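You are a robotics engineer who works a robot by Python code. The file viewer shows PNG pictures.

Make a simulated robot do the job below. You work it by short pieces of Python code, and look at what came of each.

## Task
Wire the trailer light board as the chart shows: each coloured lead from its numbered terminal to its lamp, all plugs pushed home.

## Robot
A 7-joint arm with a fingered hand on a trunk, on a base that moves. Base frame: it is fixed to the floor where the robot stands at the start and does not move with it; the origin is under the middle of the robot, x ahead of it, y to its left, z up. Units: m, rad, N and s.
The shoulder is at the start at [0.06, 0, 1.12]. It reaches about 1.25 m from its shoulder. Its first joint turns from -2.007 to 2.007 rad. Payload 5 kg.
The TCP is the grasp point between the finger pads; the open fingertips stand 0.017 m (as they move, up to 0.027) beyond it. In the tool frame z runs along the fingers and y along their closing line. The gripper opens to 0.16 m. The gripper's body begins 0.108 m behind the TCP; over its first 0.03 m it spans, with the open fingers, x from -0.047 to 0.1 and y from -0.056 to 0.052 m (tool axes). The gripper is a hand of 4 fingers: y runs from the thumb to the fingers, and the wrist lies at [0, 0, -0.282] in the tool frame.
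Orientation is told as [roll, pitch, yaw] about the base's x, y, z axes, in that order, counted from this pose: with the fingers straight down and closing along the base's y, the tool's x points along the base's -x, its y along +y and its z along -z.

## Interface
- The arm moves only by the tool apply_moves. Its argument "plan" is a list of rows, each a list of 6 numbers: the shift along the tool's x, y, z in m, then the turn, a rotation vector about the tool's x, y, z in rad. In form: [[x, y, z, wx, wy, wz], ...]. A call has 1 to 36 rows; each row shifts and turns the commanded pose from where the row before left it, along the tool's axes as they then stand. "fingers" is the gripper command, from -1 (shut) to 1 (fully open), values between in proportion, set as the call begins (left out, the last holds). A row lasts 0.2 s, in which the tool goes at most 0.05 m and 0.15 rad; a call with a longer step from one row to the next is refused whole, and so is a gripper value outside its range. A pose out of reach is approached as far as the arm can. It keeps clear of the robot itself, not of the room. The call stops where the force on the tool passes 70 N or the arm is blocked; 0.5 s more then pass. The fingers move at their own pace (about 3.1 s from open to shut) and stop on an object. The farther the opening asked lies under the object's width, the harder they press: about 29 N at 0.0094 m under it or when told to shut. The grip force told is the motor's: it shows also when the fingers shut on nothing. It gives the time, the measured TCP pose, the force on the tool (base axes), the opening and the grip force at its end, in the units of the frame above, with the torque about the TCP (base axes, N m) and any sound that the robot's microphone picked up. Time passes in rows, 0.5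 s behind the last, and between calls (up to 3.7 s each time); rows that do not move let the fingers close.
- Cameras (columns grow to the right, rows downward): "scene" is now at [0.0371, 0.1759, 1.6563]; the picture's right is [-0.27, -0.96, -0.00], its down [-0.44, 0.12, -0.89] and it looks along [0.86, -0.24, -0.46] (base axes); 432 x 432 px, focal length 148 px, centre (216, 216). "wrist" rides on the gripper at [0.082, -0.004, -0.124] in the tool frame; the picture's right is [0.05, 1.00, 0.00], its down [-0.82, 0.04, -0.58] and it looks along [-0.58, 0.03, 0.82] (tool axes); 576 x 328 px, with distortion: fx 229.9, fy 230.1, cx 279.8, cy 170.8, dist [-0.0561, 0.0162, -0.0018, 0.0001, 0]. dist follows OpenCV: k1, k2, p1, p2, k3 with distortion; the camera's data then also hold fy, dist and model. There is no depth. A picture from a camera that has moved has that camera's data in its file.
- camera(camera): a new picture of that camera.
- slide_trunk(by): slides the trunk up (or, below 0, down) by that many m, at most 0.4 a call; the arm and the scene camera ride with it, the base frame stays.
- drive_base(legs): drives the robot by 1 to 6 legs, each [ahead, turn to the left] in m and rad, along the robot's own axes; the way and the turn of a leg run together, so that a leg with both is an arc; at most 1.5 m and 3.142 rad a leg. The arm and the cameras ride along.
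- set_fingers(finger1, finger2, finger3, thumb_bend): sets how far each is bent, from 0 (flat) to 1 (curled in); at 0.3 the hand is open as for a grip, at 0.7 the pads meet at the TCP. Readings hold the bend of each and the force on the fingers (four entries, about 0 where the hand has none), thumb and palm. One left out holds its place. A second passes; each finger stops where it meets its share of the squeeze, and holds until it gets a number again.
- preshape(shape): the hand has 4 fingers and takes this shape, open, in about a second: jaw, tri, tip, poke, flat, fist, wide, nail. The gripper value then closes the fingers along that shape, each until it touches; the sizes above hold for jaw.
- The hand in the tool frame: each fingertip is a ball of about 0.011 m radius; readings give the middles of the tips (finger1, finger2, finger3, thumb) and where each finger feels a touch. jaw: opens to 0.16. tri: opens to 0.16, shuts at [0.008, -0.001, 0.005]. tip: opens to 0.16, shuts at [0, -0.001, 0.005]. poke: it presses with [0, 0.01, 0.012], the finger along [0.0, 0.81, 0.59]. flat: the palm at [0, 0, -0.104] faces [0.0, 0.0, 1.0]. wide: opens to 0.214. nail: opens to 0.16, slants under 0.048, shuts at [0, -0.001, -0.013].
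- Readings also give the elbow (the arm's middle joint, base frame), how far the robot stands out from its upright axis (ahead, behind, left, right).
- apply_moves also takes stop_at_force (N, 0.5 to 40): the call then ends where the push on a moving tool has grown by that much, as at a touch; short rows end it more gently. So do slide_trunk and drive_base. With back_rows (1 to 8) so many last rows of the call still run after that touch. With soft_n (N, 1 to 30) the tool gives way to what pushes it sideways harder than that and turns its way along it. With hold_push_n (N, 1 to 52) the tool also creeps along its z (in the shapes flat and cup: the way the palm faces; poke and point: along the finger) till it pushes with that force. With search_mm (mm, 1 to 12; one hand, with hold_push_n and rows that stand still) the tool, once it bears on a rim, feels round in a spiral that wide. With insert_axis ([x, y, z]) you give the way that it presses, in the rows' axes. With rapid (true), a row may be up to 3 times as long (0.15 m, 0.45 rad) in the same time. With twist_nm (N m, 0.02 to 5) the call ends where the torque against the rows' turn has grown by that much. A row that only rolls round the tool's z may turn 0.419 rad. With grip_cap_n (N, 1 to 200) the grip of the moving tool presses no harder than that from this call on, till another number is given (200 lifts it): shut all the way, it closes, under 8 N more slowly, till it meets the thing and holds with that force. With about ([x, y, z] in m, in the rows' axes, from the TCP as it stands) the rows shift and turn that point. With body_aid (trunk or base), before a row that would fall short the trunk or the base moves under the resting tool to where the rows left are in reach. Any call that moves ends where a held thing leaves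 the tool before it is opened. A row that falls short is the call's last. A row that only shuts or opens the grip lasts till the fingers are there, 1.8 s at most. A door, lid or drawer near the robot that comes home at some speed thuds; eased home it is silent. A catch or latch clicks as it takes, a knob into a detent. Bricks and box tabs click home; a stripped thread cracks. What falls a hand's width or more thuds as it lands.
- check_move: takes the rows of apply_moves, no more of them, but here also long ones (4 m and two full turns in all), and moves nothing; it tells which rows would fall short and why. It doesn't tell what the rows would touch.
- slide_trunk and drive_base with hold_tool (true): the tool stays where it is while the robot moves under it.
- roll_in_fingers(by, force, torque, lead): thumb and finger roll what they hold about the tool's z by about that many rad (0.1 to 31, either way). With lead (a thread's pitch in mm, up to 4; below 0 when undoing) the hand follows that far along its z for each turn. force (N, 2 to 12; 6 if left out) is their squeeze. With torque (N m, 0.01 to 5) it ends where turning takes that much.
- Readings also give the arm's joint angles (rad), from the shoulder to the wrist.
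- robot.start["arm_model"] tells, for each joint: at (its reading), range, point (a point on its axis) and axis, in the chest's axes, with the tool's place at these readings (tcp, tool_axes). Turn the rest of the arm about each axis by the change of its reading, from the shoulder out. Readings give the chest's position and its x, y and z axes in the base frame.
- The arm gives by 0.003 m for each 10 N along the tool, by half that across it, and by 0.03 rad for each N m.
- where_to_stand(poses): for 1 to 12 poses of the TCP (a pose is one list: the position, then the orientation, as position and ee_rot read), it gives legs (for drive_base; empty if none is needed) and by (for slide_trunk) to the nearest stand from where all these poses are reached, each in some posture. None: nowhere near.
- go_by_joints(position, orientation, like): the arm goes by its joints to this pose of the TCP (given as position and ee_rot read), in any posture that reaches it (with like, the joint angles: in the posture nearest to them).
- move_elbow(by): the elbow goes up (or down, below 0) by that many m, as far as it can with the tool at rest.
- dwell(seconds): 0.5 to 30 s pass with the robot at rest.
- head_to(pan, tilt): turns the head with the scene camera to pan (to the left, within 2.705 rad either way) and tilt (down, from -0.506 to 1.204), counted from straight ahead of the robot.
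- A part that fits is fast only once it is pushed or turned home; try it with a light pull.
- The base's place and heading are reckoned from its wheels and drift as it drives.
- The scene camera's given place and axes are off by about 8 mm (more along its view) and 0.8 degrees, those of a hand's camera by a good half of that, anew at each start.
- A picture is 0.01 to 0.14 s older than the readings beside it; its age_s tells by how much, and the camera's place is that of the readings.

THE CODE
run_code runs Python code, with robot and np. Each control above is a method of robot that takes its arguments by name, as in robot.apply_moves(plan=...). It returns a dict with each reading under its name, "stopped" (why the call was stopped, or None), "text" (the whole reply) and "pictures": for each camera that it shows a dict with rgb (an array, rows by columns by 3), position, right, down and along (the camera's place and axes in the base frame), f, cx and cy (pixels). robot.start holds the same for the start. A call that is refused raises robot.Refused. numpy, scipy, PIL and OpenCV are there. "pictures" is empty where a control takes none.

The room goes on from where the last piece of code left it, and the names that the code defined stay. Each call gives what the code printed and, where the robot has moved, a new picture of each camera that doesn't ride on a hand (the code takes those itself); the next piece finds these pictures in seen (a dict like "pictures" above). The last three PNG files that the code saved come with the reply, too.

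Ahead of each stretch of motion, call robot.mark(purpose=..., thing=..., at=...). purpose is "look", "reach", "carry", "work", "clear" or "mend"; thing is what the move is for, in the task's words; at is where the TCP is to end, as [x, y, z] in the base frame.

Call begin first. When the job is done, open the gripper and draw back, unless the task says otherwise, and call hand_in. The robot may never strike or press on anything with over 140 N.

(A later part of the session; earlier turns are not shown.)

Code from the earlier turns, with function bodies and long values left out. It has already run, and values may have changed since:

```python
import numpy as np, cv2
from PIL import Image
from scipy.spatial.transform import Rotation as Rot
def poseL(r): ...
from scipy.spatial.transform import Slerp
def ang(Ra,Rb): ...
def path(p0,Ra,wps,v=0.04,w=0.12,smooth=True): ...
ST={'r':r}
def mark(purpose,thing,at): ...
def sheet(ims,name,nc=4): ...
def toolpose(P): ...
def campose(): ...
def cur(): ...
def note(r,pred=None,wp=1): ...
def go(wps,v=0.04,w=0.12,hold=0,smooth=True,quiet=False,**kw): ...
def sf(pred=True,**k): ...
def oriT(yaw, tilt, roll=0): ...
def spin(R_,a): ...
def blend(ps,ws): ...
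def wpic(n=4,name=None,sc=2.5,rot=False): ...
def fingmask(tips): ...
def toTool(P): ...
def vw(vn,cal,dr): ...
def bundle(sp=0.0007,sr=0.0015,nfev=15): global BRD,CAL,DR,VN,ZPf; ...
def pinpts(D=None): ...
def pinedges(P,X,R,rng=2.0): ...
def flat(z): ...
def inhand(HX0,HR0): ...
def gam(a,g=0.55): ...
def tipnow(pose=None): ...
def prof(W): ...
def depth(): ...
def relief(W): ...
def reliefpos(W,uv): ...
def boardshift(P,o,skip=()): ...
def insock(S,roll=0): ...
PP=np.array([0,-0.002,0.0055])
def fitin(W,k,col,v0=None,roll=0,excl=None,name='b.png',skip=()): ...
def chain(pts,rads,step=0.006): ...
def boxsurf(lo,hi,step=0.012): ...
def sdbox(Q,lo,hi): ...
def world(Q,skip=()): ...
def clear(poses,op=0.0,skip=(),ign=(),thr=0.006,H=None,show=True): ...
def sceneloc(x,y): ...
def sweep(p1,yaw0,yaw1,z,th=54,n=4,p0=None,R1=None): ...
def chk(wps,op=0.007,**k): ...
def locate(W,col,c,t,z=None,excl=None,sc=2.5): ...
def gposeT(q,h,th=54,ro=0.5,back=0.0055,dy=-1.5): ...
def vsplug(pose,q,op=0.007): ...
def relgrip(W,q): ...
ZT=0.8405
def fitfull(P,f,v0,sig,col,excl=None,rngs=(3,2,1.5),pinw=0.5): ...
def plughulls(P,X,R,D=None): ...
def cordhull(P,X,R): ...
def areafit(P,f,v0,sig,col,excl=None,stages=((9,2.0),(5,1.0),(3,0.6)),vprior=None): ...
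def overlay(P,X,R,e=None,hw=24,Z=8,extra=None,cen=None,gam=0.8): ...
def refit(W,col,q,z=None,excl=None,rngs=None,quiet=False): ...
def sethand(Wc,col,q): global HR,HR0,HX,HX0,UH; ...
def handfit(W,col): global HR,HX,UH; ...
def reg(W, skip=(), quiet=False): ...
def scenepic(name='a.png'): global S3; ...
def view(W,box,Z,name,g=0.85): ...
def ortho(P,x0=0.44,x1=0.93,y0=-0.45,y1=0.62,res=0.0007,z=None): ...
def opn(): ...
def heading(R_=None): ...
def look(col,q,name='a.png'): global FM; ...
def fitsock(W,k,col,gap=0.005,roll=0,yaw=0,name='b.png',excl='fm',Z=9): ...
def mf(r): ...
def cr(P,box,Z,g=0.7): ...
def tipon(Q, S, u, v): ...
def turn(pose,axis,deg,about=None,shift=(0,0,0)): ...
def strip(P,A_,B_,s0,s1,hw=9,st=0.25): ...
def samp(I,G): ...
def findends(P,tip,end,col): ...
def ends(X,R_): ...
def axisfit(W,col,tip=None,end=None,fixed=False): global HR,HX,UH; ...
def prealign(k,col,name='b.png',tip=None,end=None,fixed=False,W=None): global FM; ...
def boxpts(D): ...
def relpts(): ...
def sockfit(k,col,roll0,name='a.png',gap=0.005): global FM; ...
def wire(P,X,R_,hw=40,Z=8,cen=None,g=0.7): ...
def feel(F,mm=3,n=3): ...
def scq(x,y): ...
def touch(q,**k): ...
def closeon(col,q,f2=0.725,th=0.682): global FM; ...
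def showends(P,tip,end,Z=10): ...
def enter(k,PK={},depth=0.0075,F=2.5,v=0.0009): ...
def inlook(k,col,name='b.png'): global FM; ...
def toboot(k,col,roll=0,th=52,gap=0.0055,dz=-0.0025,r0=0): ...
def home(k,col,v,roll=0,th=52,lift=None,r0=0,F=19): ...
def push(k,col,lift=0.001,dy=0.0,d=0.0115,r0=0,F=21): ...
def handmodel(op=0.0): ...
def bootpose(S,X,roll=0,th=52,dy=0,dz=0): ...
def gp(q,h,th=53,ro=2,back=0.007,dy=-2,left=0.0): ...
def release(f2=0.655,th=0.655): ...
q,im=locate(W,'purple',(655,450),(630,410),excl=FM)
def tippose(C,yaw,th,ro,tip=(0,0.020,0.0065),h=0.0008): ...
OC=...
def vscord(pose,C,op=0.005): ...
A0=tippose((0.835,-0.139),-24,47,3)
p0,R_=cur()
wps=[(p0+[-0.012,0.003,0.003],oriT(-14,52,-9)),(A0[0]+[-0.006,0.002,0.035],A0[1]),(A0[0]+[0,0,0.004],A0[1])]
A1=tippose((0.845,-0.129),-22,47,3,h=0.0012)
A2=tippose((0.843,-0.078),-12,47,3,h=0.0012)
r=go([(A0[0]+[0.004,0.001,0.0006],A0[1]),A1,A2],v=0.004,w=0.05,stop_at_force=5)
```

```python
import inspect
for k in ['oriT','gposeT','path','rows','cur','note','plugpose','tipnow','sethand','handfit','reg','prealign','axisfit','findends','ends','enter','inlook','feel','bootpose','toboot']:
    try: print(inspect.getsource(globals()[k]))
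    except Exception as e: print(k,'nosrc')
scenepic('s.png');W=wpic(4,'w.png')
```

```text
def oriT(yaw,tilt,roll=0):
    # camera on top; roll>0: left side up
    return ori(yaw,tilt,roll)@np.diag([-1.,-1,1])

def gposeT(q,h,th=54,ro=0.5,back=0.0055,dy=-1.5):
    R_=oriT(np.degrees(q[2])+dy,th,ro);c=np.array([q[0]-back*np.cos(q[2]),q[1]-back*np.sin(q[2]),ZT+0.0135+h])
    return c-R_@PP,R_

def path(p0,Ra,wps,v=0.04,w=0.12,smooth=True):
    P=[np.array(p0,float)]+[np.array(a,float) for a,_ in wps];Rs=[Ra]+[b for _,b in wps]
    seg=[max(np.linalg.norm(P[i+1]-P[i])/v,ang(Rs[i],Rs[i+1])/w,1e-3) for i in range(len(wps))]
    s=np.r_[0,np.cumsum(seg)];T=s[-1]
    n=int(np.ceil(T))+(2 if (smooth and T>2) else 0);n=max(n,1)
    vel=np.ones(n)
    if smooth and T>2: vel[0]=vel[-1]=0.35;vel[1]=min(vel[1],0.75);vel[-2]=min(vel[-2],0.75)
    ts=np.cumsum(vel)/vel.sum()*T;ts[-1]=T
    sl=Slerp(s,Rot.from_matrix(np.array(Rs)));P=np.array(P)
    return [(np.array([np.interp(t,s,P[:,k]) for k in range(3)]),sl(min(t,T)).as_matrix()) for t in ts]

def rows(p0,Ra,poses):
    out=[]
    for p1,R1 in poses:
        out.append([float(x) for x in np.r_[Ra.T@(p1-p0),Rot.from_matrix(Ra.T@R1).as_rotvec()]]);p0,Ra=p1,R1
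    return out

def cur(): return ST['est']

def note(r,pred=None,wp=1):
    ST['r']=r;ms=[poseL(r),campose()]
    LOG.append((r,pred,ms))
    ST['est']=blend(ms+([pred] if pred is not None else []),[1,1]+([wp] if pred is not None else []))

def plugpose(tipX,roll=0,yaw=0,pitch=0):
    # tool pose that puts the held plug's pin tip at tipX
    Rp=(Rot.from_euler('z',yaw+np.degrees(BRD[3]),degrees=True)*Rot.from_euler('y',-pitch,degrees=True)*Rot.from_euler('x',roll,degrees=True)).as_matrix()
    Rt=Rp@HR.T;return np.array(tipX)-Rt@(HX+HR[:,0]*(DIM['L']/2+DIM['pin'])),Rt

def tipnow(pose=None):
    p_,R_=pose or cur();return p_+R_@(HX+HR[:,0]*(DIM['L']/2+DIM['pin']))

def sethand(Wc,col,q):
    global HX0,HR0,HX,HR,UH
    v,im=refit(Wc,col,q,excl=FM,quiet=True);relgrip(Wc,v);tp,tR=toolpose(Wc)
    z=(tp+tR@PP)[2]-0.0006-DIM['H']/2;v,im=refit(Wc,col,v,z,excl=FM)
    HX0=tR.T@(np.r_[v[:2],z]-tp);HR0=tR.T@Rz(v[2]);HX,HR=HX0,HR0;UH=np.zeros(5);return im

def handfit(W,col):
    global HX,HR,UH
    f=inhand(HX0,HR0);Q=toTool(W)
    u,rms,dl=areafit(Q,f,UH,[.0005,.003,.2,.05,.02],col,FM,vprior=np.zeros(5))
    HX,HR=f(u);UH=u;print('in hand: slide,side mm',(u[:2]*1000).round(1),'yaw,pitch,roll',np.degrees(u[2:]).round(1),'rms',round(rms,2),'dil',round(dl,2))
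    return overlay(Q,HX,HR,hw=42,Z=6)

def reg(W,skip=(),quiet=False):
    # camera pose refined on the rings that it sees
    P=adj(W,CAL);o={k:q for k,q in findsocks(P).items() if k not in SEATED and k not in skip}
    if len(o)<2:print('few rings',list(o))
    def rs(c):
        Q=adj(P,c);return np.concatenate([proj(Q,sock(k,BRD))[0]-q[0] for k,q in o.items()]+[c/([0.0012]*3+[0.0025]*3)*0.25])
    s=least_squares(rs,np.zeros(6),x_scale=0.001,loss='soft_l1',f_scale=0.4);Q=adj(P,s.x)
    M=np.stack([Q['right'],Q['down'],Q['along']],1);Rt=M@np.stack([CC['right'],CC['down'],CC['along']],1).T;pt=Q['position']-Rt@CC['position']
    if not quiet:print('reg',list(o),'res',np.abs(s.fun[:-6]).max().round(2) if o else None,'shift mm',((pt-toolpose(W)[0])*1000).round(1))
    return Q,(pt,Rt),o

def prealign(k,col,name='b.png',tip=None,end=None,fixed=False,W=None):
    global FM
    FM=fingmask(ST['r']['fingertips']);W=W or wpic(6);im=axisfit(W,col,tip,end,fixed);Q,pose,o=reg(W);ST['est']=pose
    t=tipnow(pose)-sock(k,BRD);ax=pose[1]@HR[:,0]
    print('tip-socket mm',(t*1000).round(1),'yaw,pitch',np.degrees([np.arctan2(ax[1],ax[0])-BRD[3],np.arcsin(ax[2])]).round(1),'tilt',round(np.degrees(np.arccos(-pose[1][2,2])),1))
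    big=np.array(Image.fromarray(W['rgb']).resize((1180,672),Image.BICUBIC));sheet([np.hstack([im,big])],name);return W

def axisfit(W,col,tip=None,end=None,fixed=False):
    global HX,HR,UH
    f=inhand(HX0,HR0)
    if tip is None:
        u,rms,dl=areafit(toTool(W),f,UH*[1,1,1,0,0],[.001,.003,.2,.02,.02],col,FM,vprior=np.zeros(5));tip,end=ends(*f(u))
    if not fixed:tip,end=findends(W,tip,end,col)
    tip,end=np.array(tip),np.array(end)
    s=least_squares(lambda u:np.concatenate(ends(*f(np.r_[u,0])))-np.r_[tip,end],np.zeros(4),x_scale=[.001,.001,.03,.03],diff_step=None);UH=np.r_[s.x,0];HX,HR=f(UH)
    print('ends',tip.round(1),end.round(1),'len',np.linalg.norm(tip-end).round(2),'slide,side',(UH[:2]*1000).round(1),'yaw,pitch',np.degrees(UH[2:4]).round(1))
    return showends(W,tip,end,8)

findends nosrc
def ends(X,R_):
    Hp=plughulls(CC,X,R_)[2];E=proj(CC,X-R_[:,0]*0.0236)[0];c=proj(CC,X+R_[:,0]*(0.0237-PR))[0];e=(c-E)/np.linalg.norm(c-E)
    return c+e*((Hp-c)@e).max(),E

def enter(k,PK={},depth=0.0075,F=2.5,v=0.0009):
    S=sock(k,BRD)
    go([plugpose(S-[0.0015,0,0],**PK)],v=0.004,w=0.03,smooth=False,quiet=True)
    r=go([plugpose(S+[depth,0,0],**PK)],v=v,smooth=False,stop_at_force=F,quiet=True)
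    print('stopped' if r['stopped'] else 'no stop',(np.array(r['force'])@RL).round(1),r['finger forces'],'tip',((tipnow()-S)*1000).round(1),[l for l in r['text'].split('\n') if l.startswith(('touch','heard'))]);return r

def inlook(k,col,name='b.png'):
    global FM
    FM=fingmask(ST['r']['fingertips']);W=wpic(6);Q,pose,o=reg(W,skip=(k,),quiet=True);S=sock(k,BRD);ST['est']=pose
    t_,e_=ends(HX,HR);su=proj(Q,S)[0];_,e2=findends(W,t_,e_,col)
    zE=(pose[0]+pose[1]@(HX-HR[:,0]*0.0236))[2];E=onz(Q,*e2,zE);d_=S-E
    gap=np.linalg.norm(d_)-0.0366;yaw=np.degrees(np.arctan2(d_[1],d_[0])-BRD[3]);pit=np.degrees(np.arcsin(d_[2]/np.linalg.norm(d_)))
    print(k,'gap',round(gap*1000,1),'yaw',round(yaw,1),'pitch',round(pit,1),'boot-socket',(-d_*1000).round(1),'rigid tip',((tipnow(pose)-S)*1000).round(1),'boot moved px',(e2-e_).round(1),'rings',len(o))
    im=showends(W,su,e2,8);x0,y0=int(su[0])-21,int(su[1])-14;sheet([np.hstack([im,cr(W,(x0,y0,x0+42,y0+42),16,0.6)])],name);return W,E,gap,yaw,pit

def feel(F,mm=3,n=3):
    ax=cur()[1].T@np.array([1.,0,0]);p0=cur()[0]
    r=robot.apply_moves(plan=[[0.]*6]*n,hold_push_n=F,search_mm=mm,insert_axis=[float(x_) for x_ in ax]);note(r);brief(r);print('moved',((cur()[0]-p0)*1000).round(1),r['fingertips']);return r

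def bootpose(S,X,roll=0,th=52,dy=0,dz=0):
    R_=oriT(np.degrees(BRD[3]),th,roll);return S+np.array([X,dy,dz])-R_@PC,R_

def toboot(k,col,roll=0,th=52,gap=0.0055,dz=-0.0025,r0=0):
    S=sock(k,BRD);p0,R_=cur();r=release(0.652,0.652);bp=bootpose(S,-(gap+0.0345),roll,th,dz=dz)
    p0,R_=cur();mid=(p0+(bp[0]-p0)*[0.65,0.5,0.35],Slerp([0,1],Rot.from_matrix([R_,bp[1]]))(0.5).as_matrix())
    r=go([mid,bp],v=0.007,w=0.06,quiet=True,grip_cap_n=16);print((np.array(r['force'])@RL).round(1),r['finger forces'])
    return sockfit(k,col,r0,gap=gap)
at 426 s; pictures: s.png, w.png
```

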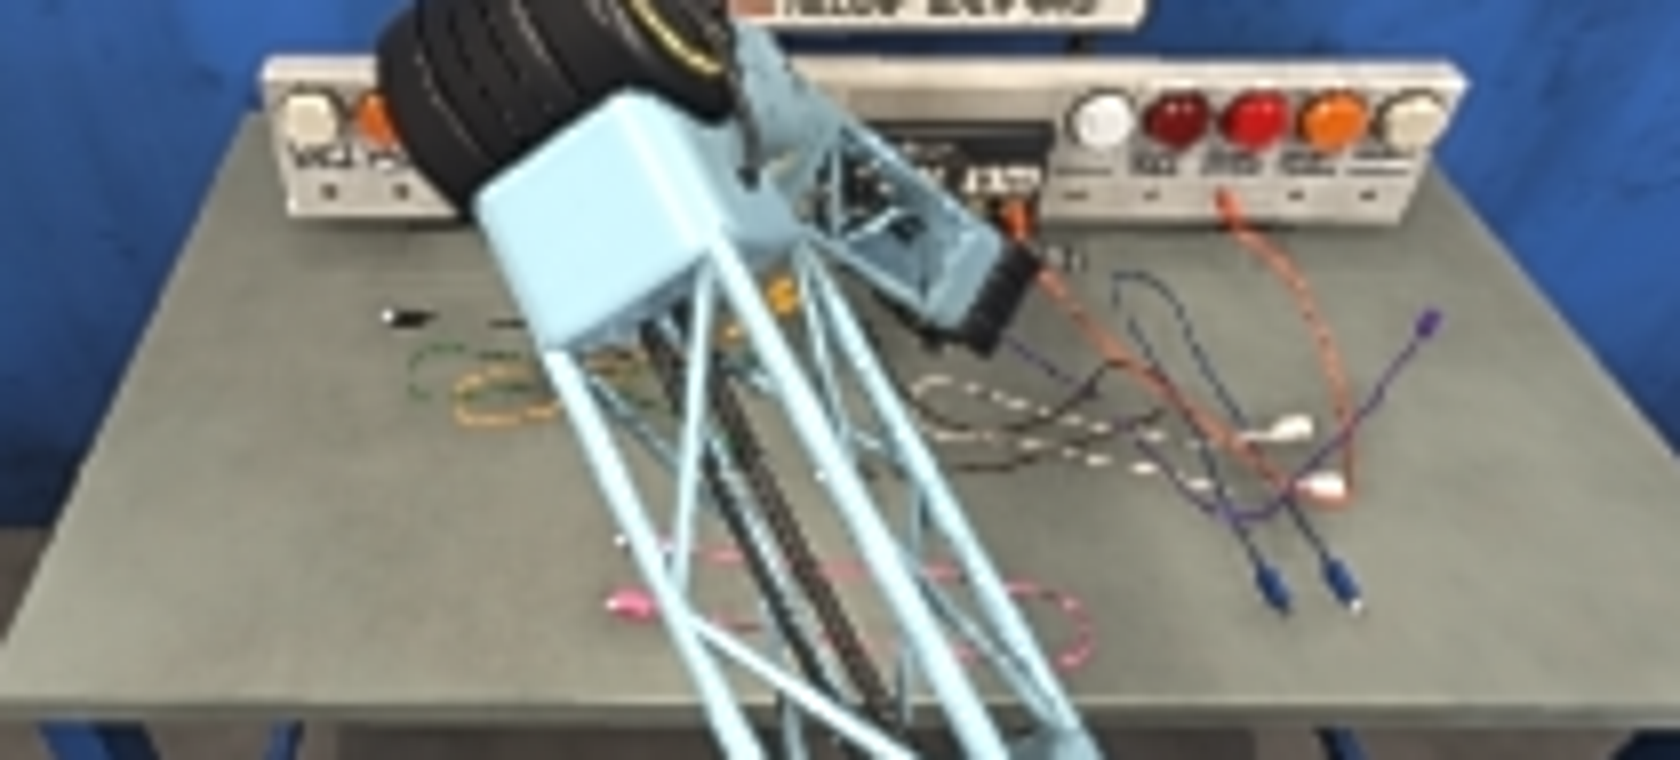

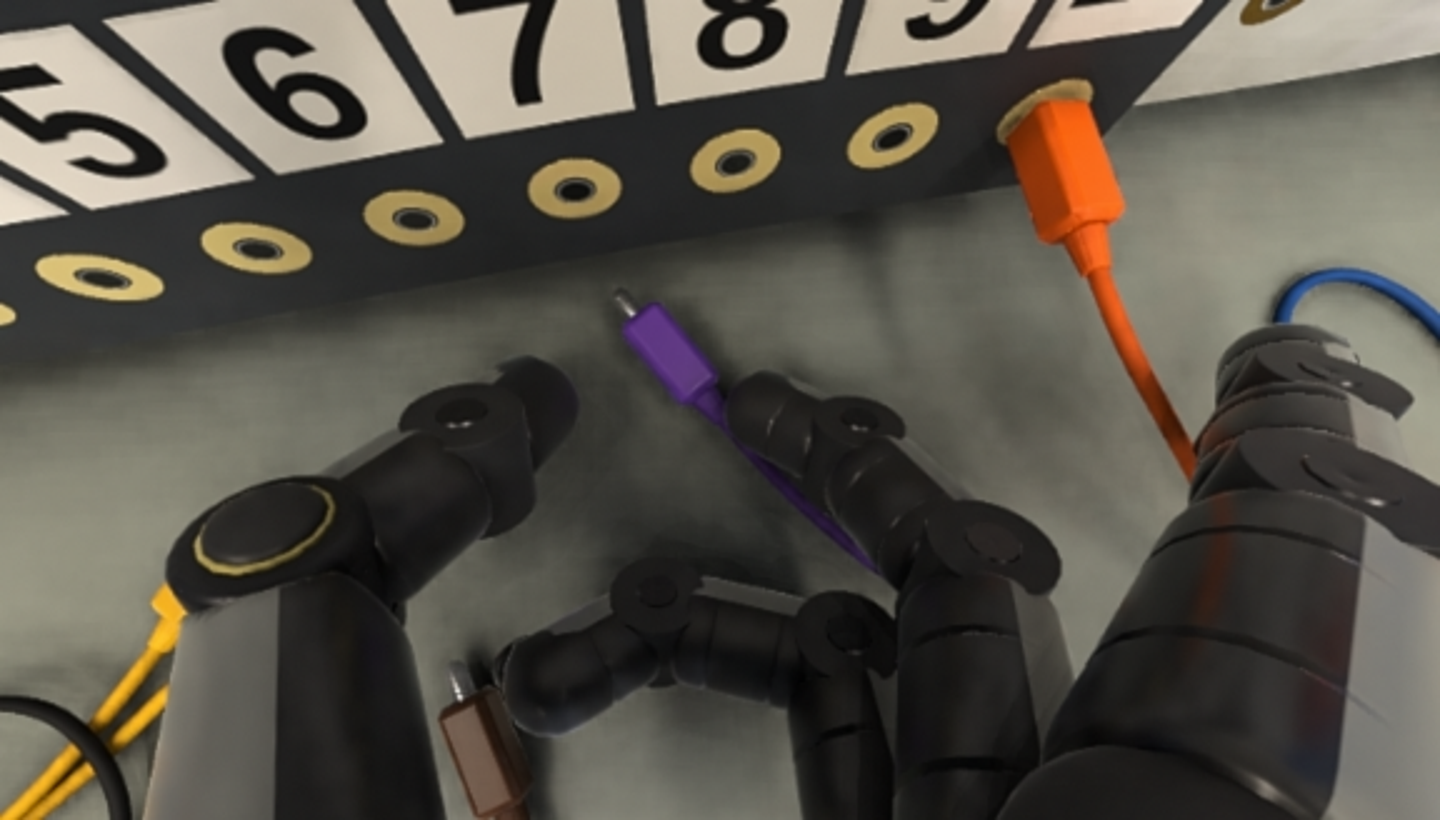

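```python
FM=fingmask(ST['r']['fingertips'])
Q,pose,o=reg(W)
q,im=locate(W,'purple',(670,355),(620,295),excl=FM);sheet([im],'a.png')
print(pose[0],toolpose(W)[0])
for dy in(-2,-8,-12,-16,-20):
  for th,ro in((53,2),(47,2),(53,-3),(47,-4)):
    P_=gp(q,0.0,th=th,ro=ro,dy=dy);print(dy,th,ro,end=' ');clear([P_],0.007,thr=0.008)
```

```text
reg ['4', '5', '6', '7', '8', '9'] res 0.04 shift mm [ 0.8 -0.4 -0.5]
purple [ 0.8658 -0.0556] 29.2 rms 0.08 dil 0.77
[ 0.8429 -0.0581  0.8583] [ 0.8421 -0.0577  0.8588]
-2 53 2 clearance mm {'f1/board': (-22.2, 0), 'f1/box': (-14.0, 0), 'f1/plugs': (-0.3, 0), 'f2/table': (0.4, 0), 'f2/plugs': (-5.2, 0), 'f3/table': (4.9, 0), 'th/table': (0.1, 0)}
-2 47 2 clearance mm {'f1/board': (-25.6, 0), 'f1/box': (-18.7, 0), 'f1/plugs': (-0.7, 0), 'f2/table': (-0.3, 0), 'f2/box': (7.3, 0), 'f2/plugs': (-5.4, 0), 'th/table': (-0.4, 0)}
-2 53 -3 clearance mm {'f1/board': (-20.7, 0), 'f1/box': (-15.9, 0), 'f1/plugs': (2.6, 0), 'f2/table': (2.1, 0), 'f2/plugs': (-2.8, 0), 'f3/table': (4.4, 0), 'th/table': (-2.1, 0)}
-2 47 -4 clearance mm {'f1/board': (-23.7, 0), 'f1/box': (-20.3, 0), 'f1/plugs': (4.8, 0), 'f2/table': (1.8, 0), 'f2/box': (7.4, 0), 'f2/plugs': (-1.6, 0), 'th/table': (-3.1, 0)}
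-8 53 2 clearance mm {'f1/board': (-9.8, 0), 'f1/box': (-8.4, 0), 'f1/plugs': (0.8, 0), 'f2/table': (0.4, 0), 'f2/plugs': (1.3, 0), 'f3/table': (4.9, 0), 'th/table': (0.1, 0)}
-8 47 2 clearance mm {'f1/board': (-13.4, 0), 'f1/box': (-11.7, 0), 'f1/plugs': (1.1, 0), 'f2/table': (-0.3, 0), 'f2/plugs': (-1.0, 0), 'th/table': (-0.4, 0)}
-8 53 -3 clearance mm {'f1/board': (-8.6, 0), 'f1/box': (-10.9, 0), 'f1/plugs': (4.0, 0), 'f2/table': (2.1, 0), 'f2/plugs': (3.5, 0), 'f3/table': (4.4, 0), 'th/table': (-2.1, 0)}
-8 47 -4 clearance mm {'f1/board': (-11.9, 0), 'f1/box': (-13.7, 0), 'f1/plugs': (4.9, 0), 'f2/table': (1.8, 0), 'f2/plugs': (2.9, 0), 'th/table': (-3.1, 0)}
-12 53 2 clearance mm {'f1/board': (-1.2, 0), 'f1/box': (-3.6, 0), 'f1/plugs': (0.8, 0), 'f2/table': (0.4, 0), 'f2/plugs': (6.2, 0), 'f3/table': (4.9, 0), 'th/table': (0.1, 0)}
-12 47 2 clearance mm {'f1/board': (-4.9, 0), 'f1/box': (-6.7, 0), 'f1/plugs': (1.7, 0), 'f2/table': (-0.3, 0), 'f2/plugs': (3.5, 0), 'th/table': (-0.4, 0)}
-12 53 -3 clearance mm {'f1/board': (-0.2, 0), 'f1/box': (-6.7, 0), 'f1/plugs': (4.5, 0), 'f2/table': (2.1, 0), 'f2/plugs': (7.9, 0), 'f3/table': (4.4, 0), 'th/table': (-2.1, 0)}
-12 47 -4 clearance mm {'f1/board': (-3.7, 0), 'f1/box': (-10.1, 0), 'f1/plugs': (5.9, 0), 'f2/table': (1.8, 0), 'f2/plugs': (7.0, 0), 'th/table': (-3.1, 0)}
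-16 53 2 clearance mm {'f1/board': (7.5, 0), 'f1/box': (1.5, 0), 'f1/plugs': (0.7, 0), 'f2/table': (0.4, 0), 'f3/table': (4.9, 0), 'th/table': (0.1, 0)}
-16 47 2 clearance mm {'f1/board': (3.8, 0), 'f1/box': (-1.7, 0), 'f1/plugs': (1.9, 0), 'f2/table': (-0.3, 0), 'th/table': (-0.4, 0)}
-16 53 -3 clearance mm {'f1/box': (-1.3, 0), 'f1/plugs': (4.5, 0), 'f2/table': (2.1, 0), 'f3/table': (4.4, 0), 'th/table': (-2.1, 0)}
-16 47 -4 clearance mm {'f1/board': (4.7, 0), 'f1/box': (-4.8, 0), 'f1/plugs': (6.4, 0), 'f2/table': (1.8, 0), 'th/table': (-3.1, 0)}
-20 53 2 clearance mm {'f1/box': (7.0, 0), 'f1/plugs': (1.4, 0), 'f2/table': (0.4, 0), 'f3/table': (4.9, 0), 'th/table': (0.1, 0)}
-20 47 2 clearance mm {'f1/box': (4.1, 0), 'f1/plugs': (1.7, 0), 'f2/table': (-0.3, 0), 'th/table': (-0.4, 0)}
-20 53 -3 clearance mm {'f1/box': (4.5, 0), 'f1/plugs': (4.4, 0), 'f2/table': (2.1, 0), 'f3/table': (4.4, 0), 'th/table': (-2.1, 0)}
-20 47 -4 clearance mm {'f1/box': (1.0, 0), 'f1/plugs': (6.5, 0), 'f2/table': (1.8, 0), 'th/table': (-3.1, 0)}
at 426 s; pictures: a.png
```

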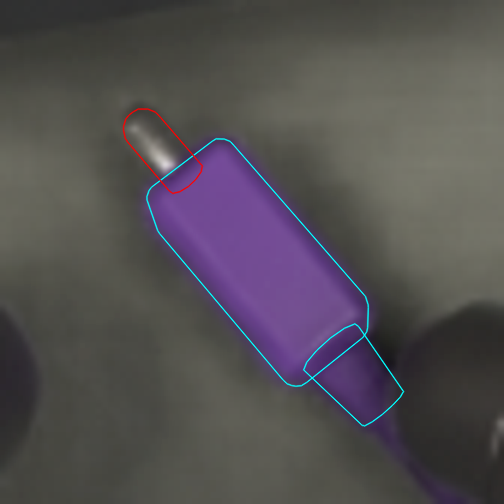

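```python
P_=gp(q,0.0012,th=52,ro=1,dy=-22,back=0.003,left=-0.002)
p0,R0=cur();mid=(p0+(P_[0]-p0)*[0.5,0.7,0]+[0,0,0.002],Slerp([0,1],Rot.from_matrix([R0,P_[1]]))(0.5).as_matrix())
chk([mid,P_],v=0.008,w=0.08)
for ps in path(p0,R0,[mid,P_],0.008,0.08):print(vsplug(ps,q),end=' ')
```

```text
7 rows every row is in reach
clearance mm {'f1/board': (15.9, 6), 'f1/box': (6.3, 6), 'f1/plugs': (2.0, 6), 'f2/table': (0.6, 0), 'f2/box': (12.1, 6), 'f2/plugs': (14.1, 6), 'f3/table': (6.9, 6), 'th/table': (0.8, 6), 'th/box': (15.5, 6)}
{'f2': -3.2, 'th': 7.2} {'f2': -0.8, 'th': 6.3} {'f2': 2.4, 'th': 5.1} {'f2': 2.9, 'th': 3.9} {'f2': 3.6, 'th': 2.5} {'f2': 5.1, 'th': 1.4} {'f2': 5.9, 'th': 0.9}
at 426 s; pictures: scene
```

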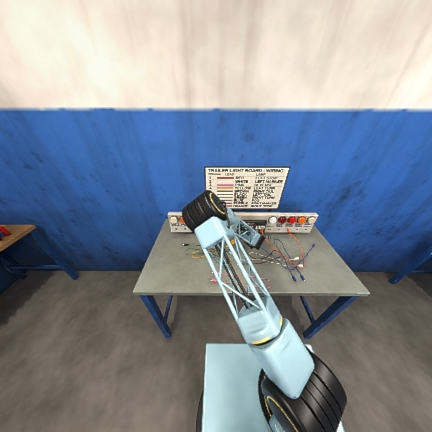

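```python
P_=gp(q,0.002,th=52,ro=0,dy=-22,back=0.003,left=-0.002)
mark('mend','purple lead plug',P_[0])
p0,R0=cur();mid=(p0+(P_[0]-p0)*[0.5,0.7,0]+[0,0,0.002],Slerp([0,1],Rot.from_matrix([R0,P_[1]]))(0.5).as_matrix())
go([mid,P_],v=0.008,w=0.08,grip_cap_n=26)
sf(thumb_bend=0.665)
W,q=look('purple',q)
```

```text
t 429.7 p [ 0.8501 -0.0549  0.8815] F [1.9 0.  3.6] gap 0.1436 grip 0.1 ff [0.0, 0.0, 0.0, 0.0, 0.0, 0.0] q [-1.054, 1.44, -1.281, 2.054, 2.597, 0.478, -0.733] stop stopped in row 18: the force on the tool passed its limit at 83 N (the readings are from after the stop); the commanded pose is now the measured one ["out of reach, approached as far as the arm can: row 17 (row 17: the arm would meet the robot's body; short by 0.001 m and 0.07 rad)", "joints allow a turn about the tool's z of: [4.014, -0.524]", 'stops so far: 1, the hardest at 83 N', 'stopped in row 18: the force on the tool passed its limit at 83 N (the readings are from after the stop); the commanded pose is now the measured one']
  est [ 0.8506 -0.0545  0.8814] err [-0.0085  0.002   0.0259] 1.8998
t 431.0 p [ 0.8501 -0.0524  0.8797] F [ 1.7 -1.1  6.7] gap 0.1387 grip 3.1 ff [0.0, 0.0, 0.1, 0.0, 6.2, 0.0] q [-1.094, 1.564, -1.319, 2.061, 2.697, 0.489, -0.744] stop None ['mean force: [0.8, 0.36, 2.75]', 'touch: [-, -, -, [-0.0062, -0.0707, -0.0439]]', 'stops so far: 1, the hardest at 83 N']
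   [[0.0302, 0.1258, -0.0167], [-0.0001, 0.0197, 0.0068], [-0.0296, -0.0259, -0.0536], [-0.0007, -0.0227, 0.0043]] [0.0, 0.65, 1.0, 0.65]
purple [ 0.8641 -0.0541] 38.6 rms 0.11 dil -0.4
pinch: ahead, left, above table mm [-6.4  7.9 34.6] hand yaw -24.3
at 431 s; hardest force stop 83 N; pictures: scene, a.png
```

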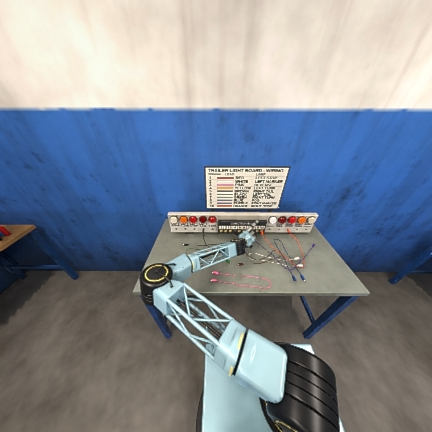

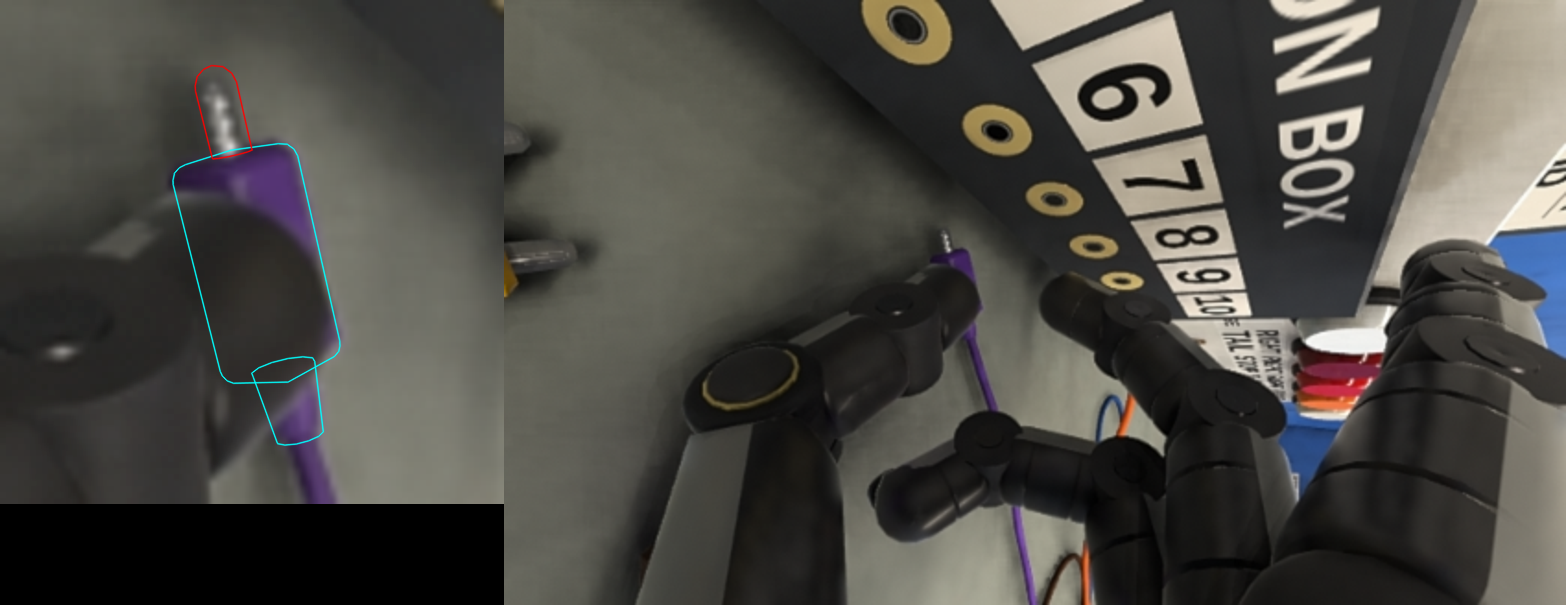

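```python
import types,builtins
def gl(fn):
    out=set()
    def walk(c):
        import dis
        for i in dis.get_instructions(c):
            if i.opname in('LOAD_GLOBAL','LOAD_NAME'):out.add(i.argval)
        for k_ in c.co_consts:
            if isinstance(k_,types.CodeType):walk(k_)
    walk(fn.__code__);return out
USED={}
todo=['go','gp','touch','closeon','look','locate','prealign','enter','inlook','feel','toboot','sockfit','push','plugpose','chk','scenepic','scq','ortho','sweep','turn','mark','sf','release','wpic','view','tippose','vsplug','vscord','heading','mf','axisfit','wire','bootpose','fk'];seenf=set()
while todo:
    n_=todo.pop()
    if n_ in seenf:continue
    seenf.add(n_)
    for g_ in gl(globals()[n_]):
        if g_ in globals():
            v_=globals()[g_]
            if inspect.isfunction(v_) and v_.__globals__ is globals():todo.append(g_)
            elif not inspect.ismodule(v_):USED.setdefault(g_,[]).append(n_)
print({k_:v_[:3] for k_,v_ in USED.items()});print(sorted(seenf))
print(ST['r']['text'])
```

```text
{'Rot': ['fk', 'ori', 'adj'], 'Q0': ['fk'], 'TA': ['fk'], 'JA': ['fk'], 'AM': ['fk'], 'JP': ['fk'], 'BRD': ['bootpose', 'world', 'plugpose'], 'PC': ['bootpose', 'sockfit'], 'R0': ['ori', 'poseL'], 'DIM': ['plughulls', 'pinpts', 'plugpose'], 'SPH': ['pinpts', 'boxpts'], 'PR': ['pinpts', 'ends'], 'ConvexHull': ['hull'], 'HX0': ['axisfit', 'closeon', 'sethand'], 'least_squares': ['axisfit', 'findends', 'areafit'], 'HR0': ['axisfit', 'closeon', 'sethand'], 'UH': ['axisfit'], 'gaussian_filter1d': ['findends'], 'map_coordinates': ['findends', 'samp', 'ring'], 'CC': ['ends', 'reg', 'fingmask'], 'CAL': ['toTool', 'reg', 'locate'], 'MP': ['CTn', '_hm', 'toolpose'], 'MR': ['CTn', '_hm', 'toolpose'], 'W9': ['CTn'], 'RL': ['mf', 'camL', 'toL'], 'ST':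 ['cur', 'note', 'sockfit'], 'F1B': ['handmodel'], 'ZT': ['vsplug', 'tippose', 'ortho'], 'O': ['toL', 'toB'], 'robot': ['stack', 'release', 'campose'], 'LOG': ['note'], 'PP': ['turn', 'relgrip', 'sethand'], 'ZP': ['scq', 'locate', 'refit'], 'S3': ['scq', 'scenepic'], 'WALL': ['world'], 'SEATED': ['world', 'push', 'reg'], 'names': ['world', 'sock', 'findsocks'], 'Slerp': ['path', 'toboot'], 'HX': ['plugpose', 'inlook', 'tipnow'], 'HR': ['plugpose', 'inlook', 'tipnow']}
['CTn', 'FM', 'Rz', '_hm', 'adj', 'ang', 'areafit', 'axisfit', 'blend', 'bootpose', 'boxpts', 'boxsurf', 'brief', 'camL', 'campose', 'chain', 'chk', 'clear', 'closeon', 'cordhull', 'cr', 'cur', 'cyl', 'ends', 'enter', 'feat', 'feel', 'findends', 'findsocks', 'fingmask', 'fk', 'flat', 'gam', 'go', 'gp', 'gposeT', 'handmodel', 'heading', 'hull', 'inhand', 'inlook', 'insock', 'locate', 'look', 'mark', 'mf', 'note', 'onz', 'ori', 'oriT', 'ortho', 'overlay', 'path', 'pinpts', 'plughulls', 'plugpose', 'poseL', 'prealign', 'proj', 'push', 'px', 'ray', 'refit', 'reg', 'release', 'relgrip', 'relpts', 'ring', 'rows', 'samp', 'scenepic', 'scq', 'sdbox', 'sdist', 'sethand', 'sf', 'sheet', 'showends', 'sock', 'sockfit', 'stack', 'strip', 'sweep', 'tipnow', 'tippose', 'toB', 'toL', 'toTool', 'toboot', 'toolpose', 'touch', 'turn', 'view', 'vscord', 'vsplug', 'wire', 'world', 'wpic']
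t: 431.0
position: [1.2621, -0.2609, 0.8797]
ee_rot: [1.078, 0.378, -1.218]
force: [1.8, 1.0, 6.7]
mean force: [0.8, 0.36, 2.75]
moment: [-0.09, 0.36, 0.03]
finger_gap: 0.1387
grasp_force: 3.1
shape: fingers
bend: [0.0, 0.65, 1.0, 0.65]
finger forces: [0.0, 0.0, 0.1, 0.0, 6.2, 0.0]
fingertips: [[0.0302, 0.1258, -0.0167], [-0.0001, 0.0197, 0.0068], [-0.0296, -0.0259, -0.0536], [-0.0007, -0.0227, 0.0043]]
touch: [-, -, -, [-0.0062, -0.0707, -0.0439]]
joint angles: [-1.094, 1.564, -1.319, 2.061, 2.697, 0.489, -0.744]
elbow: [0.6038, -0.4786, 1.1098]
trunk travel left (down, up): [-0.474, 0.516]
robot x, y, heading: [0.8209, -0.964, 1.068]
stands out: [0.872, 0.31, 0.511, 0.35]
chest position: [0.8183, -0.9657, 1.1176]
chest axes: [[0.48, 0.8773, 0.0002], [-0.8773, 0.48, 0.0], [-0.0001, -0.0002, 1.0]]
head pan, tilt: [0.0, 0.621]
stops so far: 1, the hardest at 83 N
at 431 s; pictures: none, as the robot has not moved
```

```python
import copy
R0=np.diag([-1.,1,-1])
KEEP={k_:copy.deepcopy(globals()[k_]) for k_ in['R0','Q0','TA','JA','JP','BRD','PC','DIM','SPH','PR','CC','CAL','MP','MR','RL','ZT','O','PP','ZP','WALL','names']}
KEEPF={k_:globals()[k_] for k_ in seenf if k_ not in('FM','go')}
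def _same(a_,b_):
    if isinstance(a_,dict):return isinstance(b_,dict) and a_.keys()==b_.keys() and all(_same(a_[k_],b_[k_]) for k_ in a_)
    try:return np.array_equal(np.asarray(a_),np.asarray(b_))
    except Exception:return False
def guard():
    bad=[k_ for k_ in KEEP if not _same(KEEP[k_],globals()[k_])]+[k_ for k_ in KEEPF if not callable(globals()[k_])]
    if bad:raise RuntimeError('overwritten: %s'%bad)
_go0=go
def go(wps,v=0.04,w=0.12,hold=0,smooth=True,quiet=False,tol=0.004,skip=(),**kw):
    guard();p0,Ra=cur();ps=path(p0,Ra,wps,v,w,smooth)
    if 'stop_at_force' not in kw and 'hold_push_n' not in kw:
        c0=clear([(p0,Ra)],0.004,skip=skip,show=False);c=clear(ps,0.004,skip=skip,show=False)
        if c<min(-tol,c0-0.001):clear(ps,0.004,skip=skip);raise RuntimeError('path hits something')
    return _go0(wps,v,w,hold,smooth,quiet,**kw)
guard()
ms_=[poseL(ST['r']),campose()];print(ms_, ang(ms_[0][1],ms_[1][1]));ST['est']=blend(ms_,[1,1])
clear([cur()],0.004,thr=0.02)
scenepic('s.png');W=wpic(4,'w.png')
```

```text
[(array([ 0.8501, -0.0524,  0.8797]), array([[ 0.6123,  0.1417,  0.7778],
       [ 0.6992, -0.5563, -0.449 ],
       [ 0.3691,  0.8188, -0.4397]])), (array([ 0.8502, -0.0505,  0.8792]), array([[ 0.6128,  0.1409,  0.7776],
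       [ 0.6986, -0.5566, -0.4496],
       [ 0.3694,  0.8188, -0.4394]]))] 0.0010035781997015027
clearance mm {'f1/box': (6.8, 0), 'f2/box': (17.1, 0), 'f3/table': (18.9, 0), 'th/table': (-3.8, 0)}
at 431 s; pictures: s.png, w.png
```

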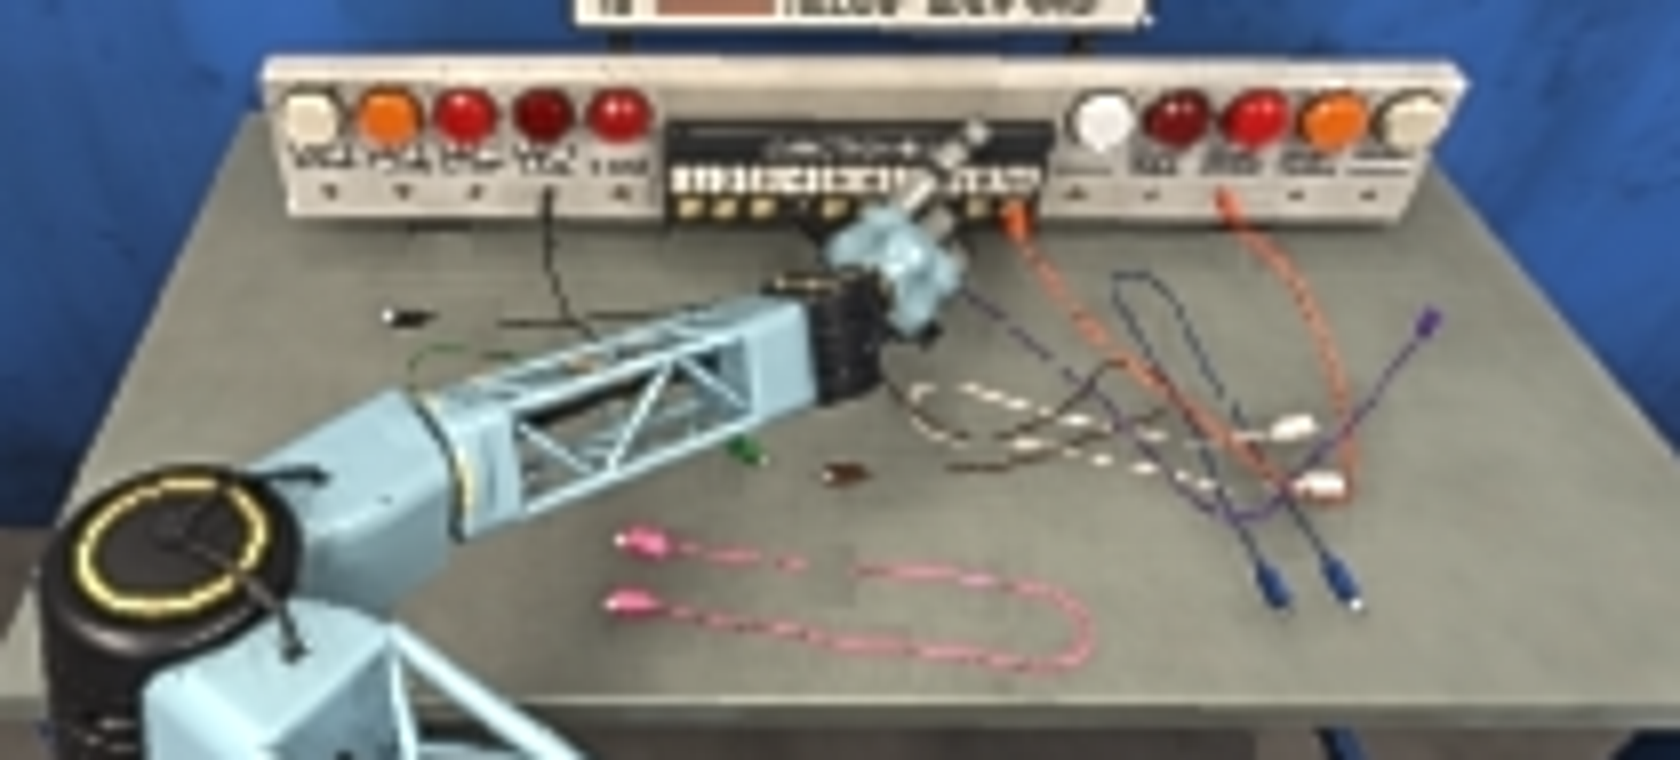

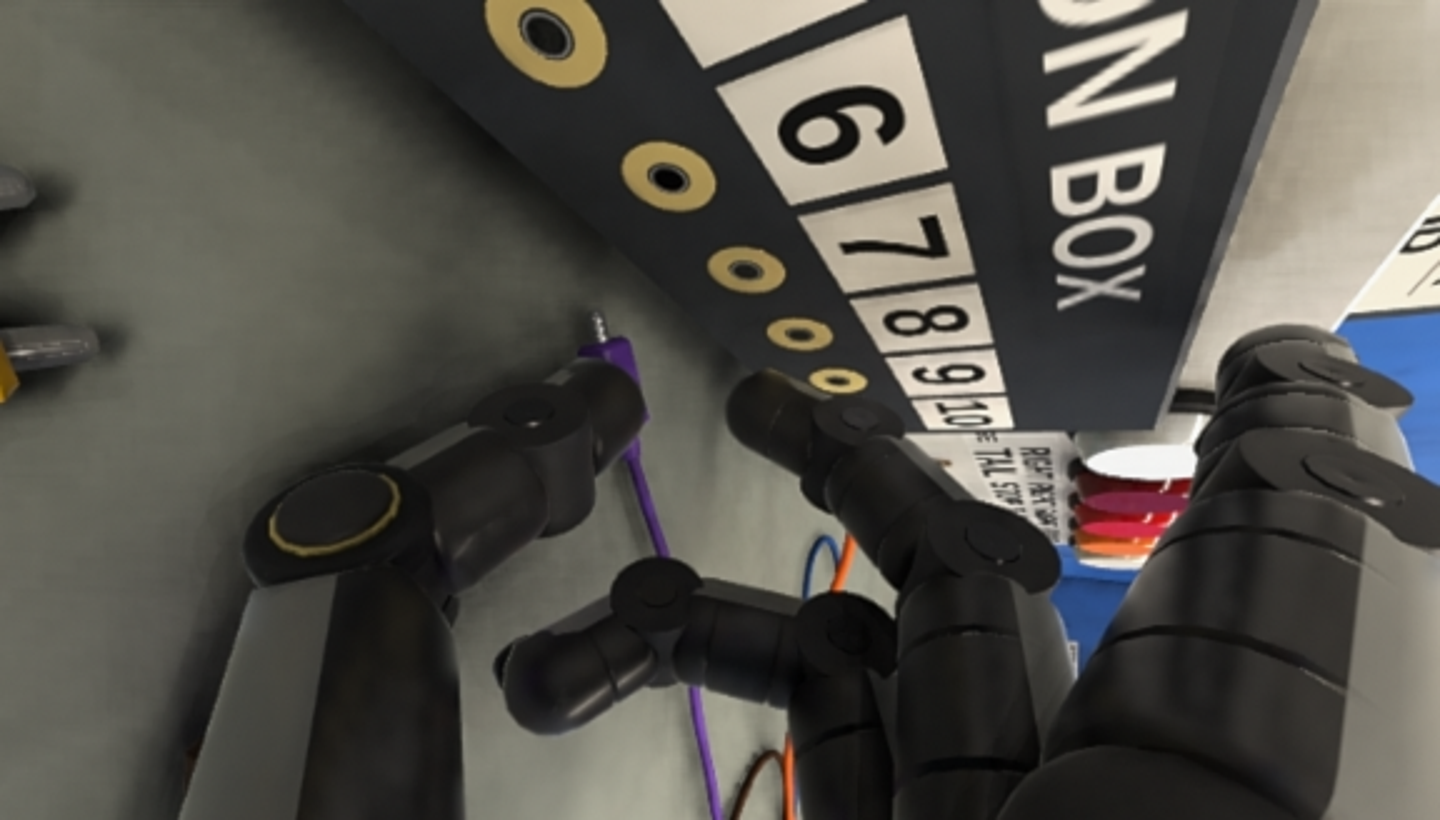

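```python
pa,Ra_=cur();P_=gp(np.array([0.861,-0.054,np.radians(3)]),0.017,th=52,ro=0,dy=0,back=0.008)
wp_=[(pa+[-0.003,0,0.007],Ra_),(P_[0]+[-0.003,0,0.012],Slerp([0,1],Rot.from_matrix([Ra_,P_[1]]))(0.6).as_matrix()),P_]
chk(wp_,v=0.01,w=0.1);print(P_)
```

```text
13 rows every row is in reach
clearance mm {'f1/box': (8.8, 4), 'f1/plugs': (13.9, 12), 'f2/table': (18.0, 12), 'f2/box': (18.0, 0), 'th/table': (-2.0, 0)}
(array([ 0.8488, -0.0566,  0.8744]), array([[ 0.6148,  0.0523,  0.7869],
       [ 0.0322, -0.9986,  0.0412],
       [ 0.788 , -0.    , -0.6157]]))
at 431 s; pictures: scene
```

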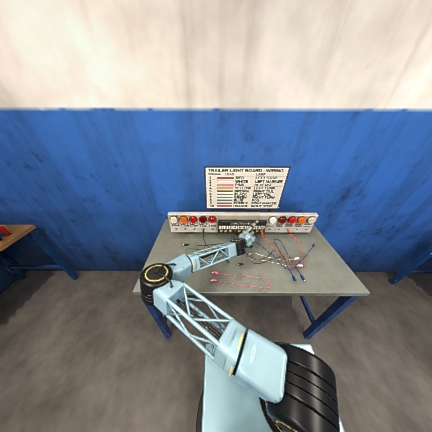

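```python
mark('mend','purple lead plug',P_[0])
go(wp_,v=0.01,w=0.1)
W,q=look('purple',np.array([0.864,-0.054,np.radians(32)]))
```

```text
t 434.0 p [ 0.8497 -0.0562  0.8725] F [ 0.3  0.1 -0.6] gap 0.136 grip 0.0 ff [0.0, 0.0, 0.1, 0.1, 0.0, 0.1] q [-0.71, 1.134, -1.066, 2.094, 2.525, 0.977, -0.396] stop None ["joints allow a turn about the tool's z of: [4.363, -2.094]", 'stops so far: 1, the hardest at 83 N']
  est [ 0.8491 -0.0565  0.8735] err [ 0.0009  0.0005 -0.0019] 0.0089
purple [ 0.8655 -0.0563] 40.0 rms 0.1 dil 0.33
pinch: ahead, left, above table mm [-7.8  9.3 27.9] hand yaw -37.2
at 434 s; pictures: scene, a.png
```

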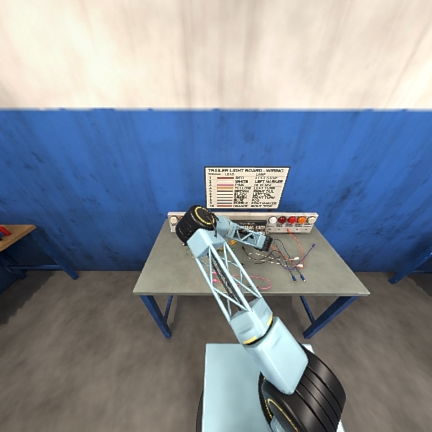

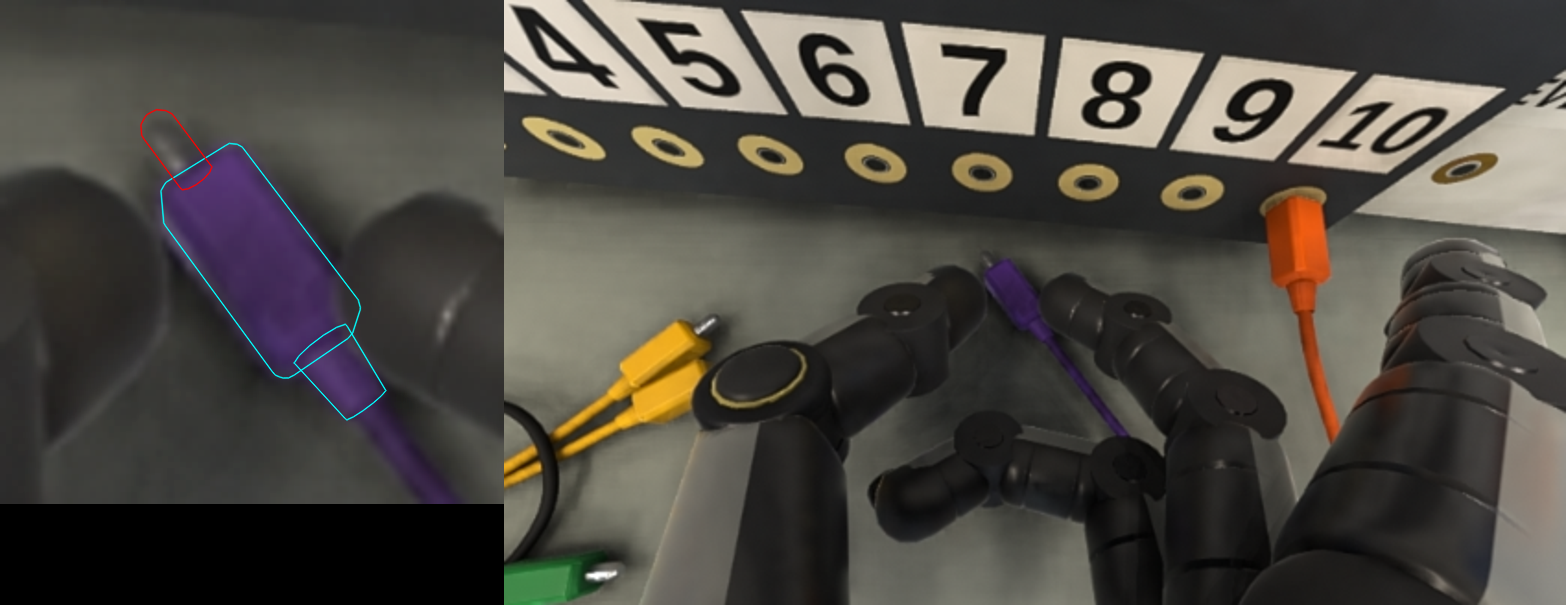

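```python
def gpm(q,h,hd,back=0.001,left=0.0,th=52,ro=1):
    qq=np.array([q[0]-back*np.cos(q[2]),q[1]-back*np.sin(q[2]),np.radians(hd)]);return gp(qq,h,th=th,ro=ro,back=0,dy=0,left=left)
P_=gpm(q,0.0012,6,left=-0.001);clear([P_],0.007,thr=0.012);print(vsplug(P_,q,0.007),vsplug(P_,q,0.012))
```

```text
clearance mm {'f1/box': (7.0, 0), 'f1/plugs': (1.7, 0), 'f2/table': (1.8, 0), 'f2/box': (11.9, 0), 'f3/table': (6.9, 0), 'th/table': (0.8, 0)}
{'f2': 2.6, 'th': 0.0} {'f2': 7.1, 'th': 4.1}
at 434 s; pictures: none, as the robot has not moved
```

```python
r=robot.set_fingers(thumb_bend=0.63,finger2=0.645);note(r,cur(),3)
P_=gpm(q,0.0012,6,left=-0.0005,ro=0.5)
go([gpm(q,0.008,6,left=-0.0005,ro=0.5),P_],v=0.006,w=0.06,grip_cap_n=26)
r=sf(finger2=0.73,thumb_bend=0.686)
FM=fingmask(r['fingertips']);W=wpic(6);q2,im=refit(W,'purple',np.r_[q[:2],np.radians(15)],excl=FM);relgrip(W,q2)
sheet([np.hstack([np.pad(im,((0,605-im.shape[0]),(0,0),(0,0))),np.array(Image.fromarray(W['rgb']).resize((1062,605),Image.BICUBIC))])],'a.png')
```

```text
t 436.3 p [ 0.8606 -0.0608  0.858 ] F [-0.4 -0.1  0.2] gap 0.1417 grip 0.0 ff [0.0, 0.0, 0.0, 0.0, 0.0, 0.0] q [-0.656, 1.157, -1.044, 2.049, 2.491, 1.028, -0.41] stop None ["joints allow a turn about the tool's z of: [4.538, -2.094]", 'stops so far: 1, the hardest at 83 N']
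  est [ 0.8606 -0.0604  0.8581] err [-0.0001 -0.0009 -0.0006] 0.0048
t 437.5 p [ 0.8606 -0.0595  0.8593] F [0.  1.  0.6] gap 0.1314 grip 9.9 ff [0.0, 9.5, 0.0, 0.0, 9.5, 0.1] q [-0.656, 1.157, -1.045, 2.049, 2.491, 1.028, -0.41] stop None ['mean force: [-0.03, -0.05, 0.8]', 'touch: [-, [-0.0031, 0.0087, 0.0062], -, [-0.0001, -0.0057, 0.0085]]', 'stops so far: 1, the hardest at 83 N']
   [[0.0302, 0.1258, -0.0167], [0.0, 0.0145, 0.006], [-0.0296, -0.0259, -0.0536], [-0.0002, -0.0159, 0.0033]] [0.0, 0.68, 1.0, 0.68]
purple [ 0.8657 -0.0591] 19.1 rms 0.1 dil 0.25
pinch: ahead, left, above table mm [-0.6  1.8 13.8] hand yaw -13.0
at 438 s; pictures: scene, a.png
```

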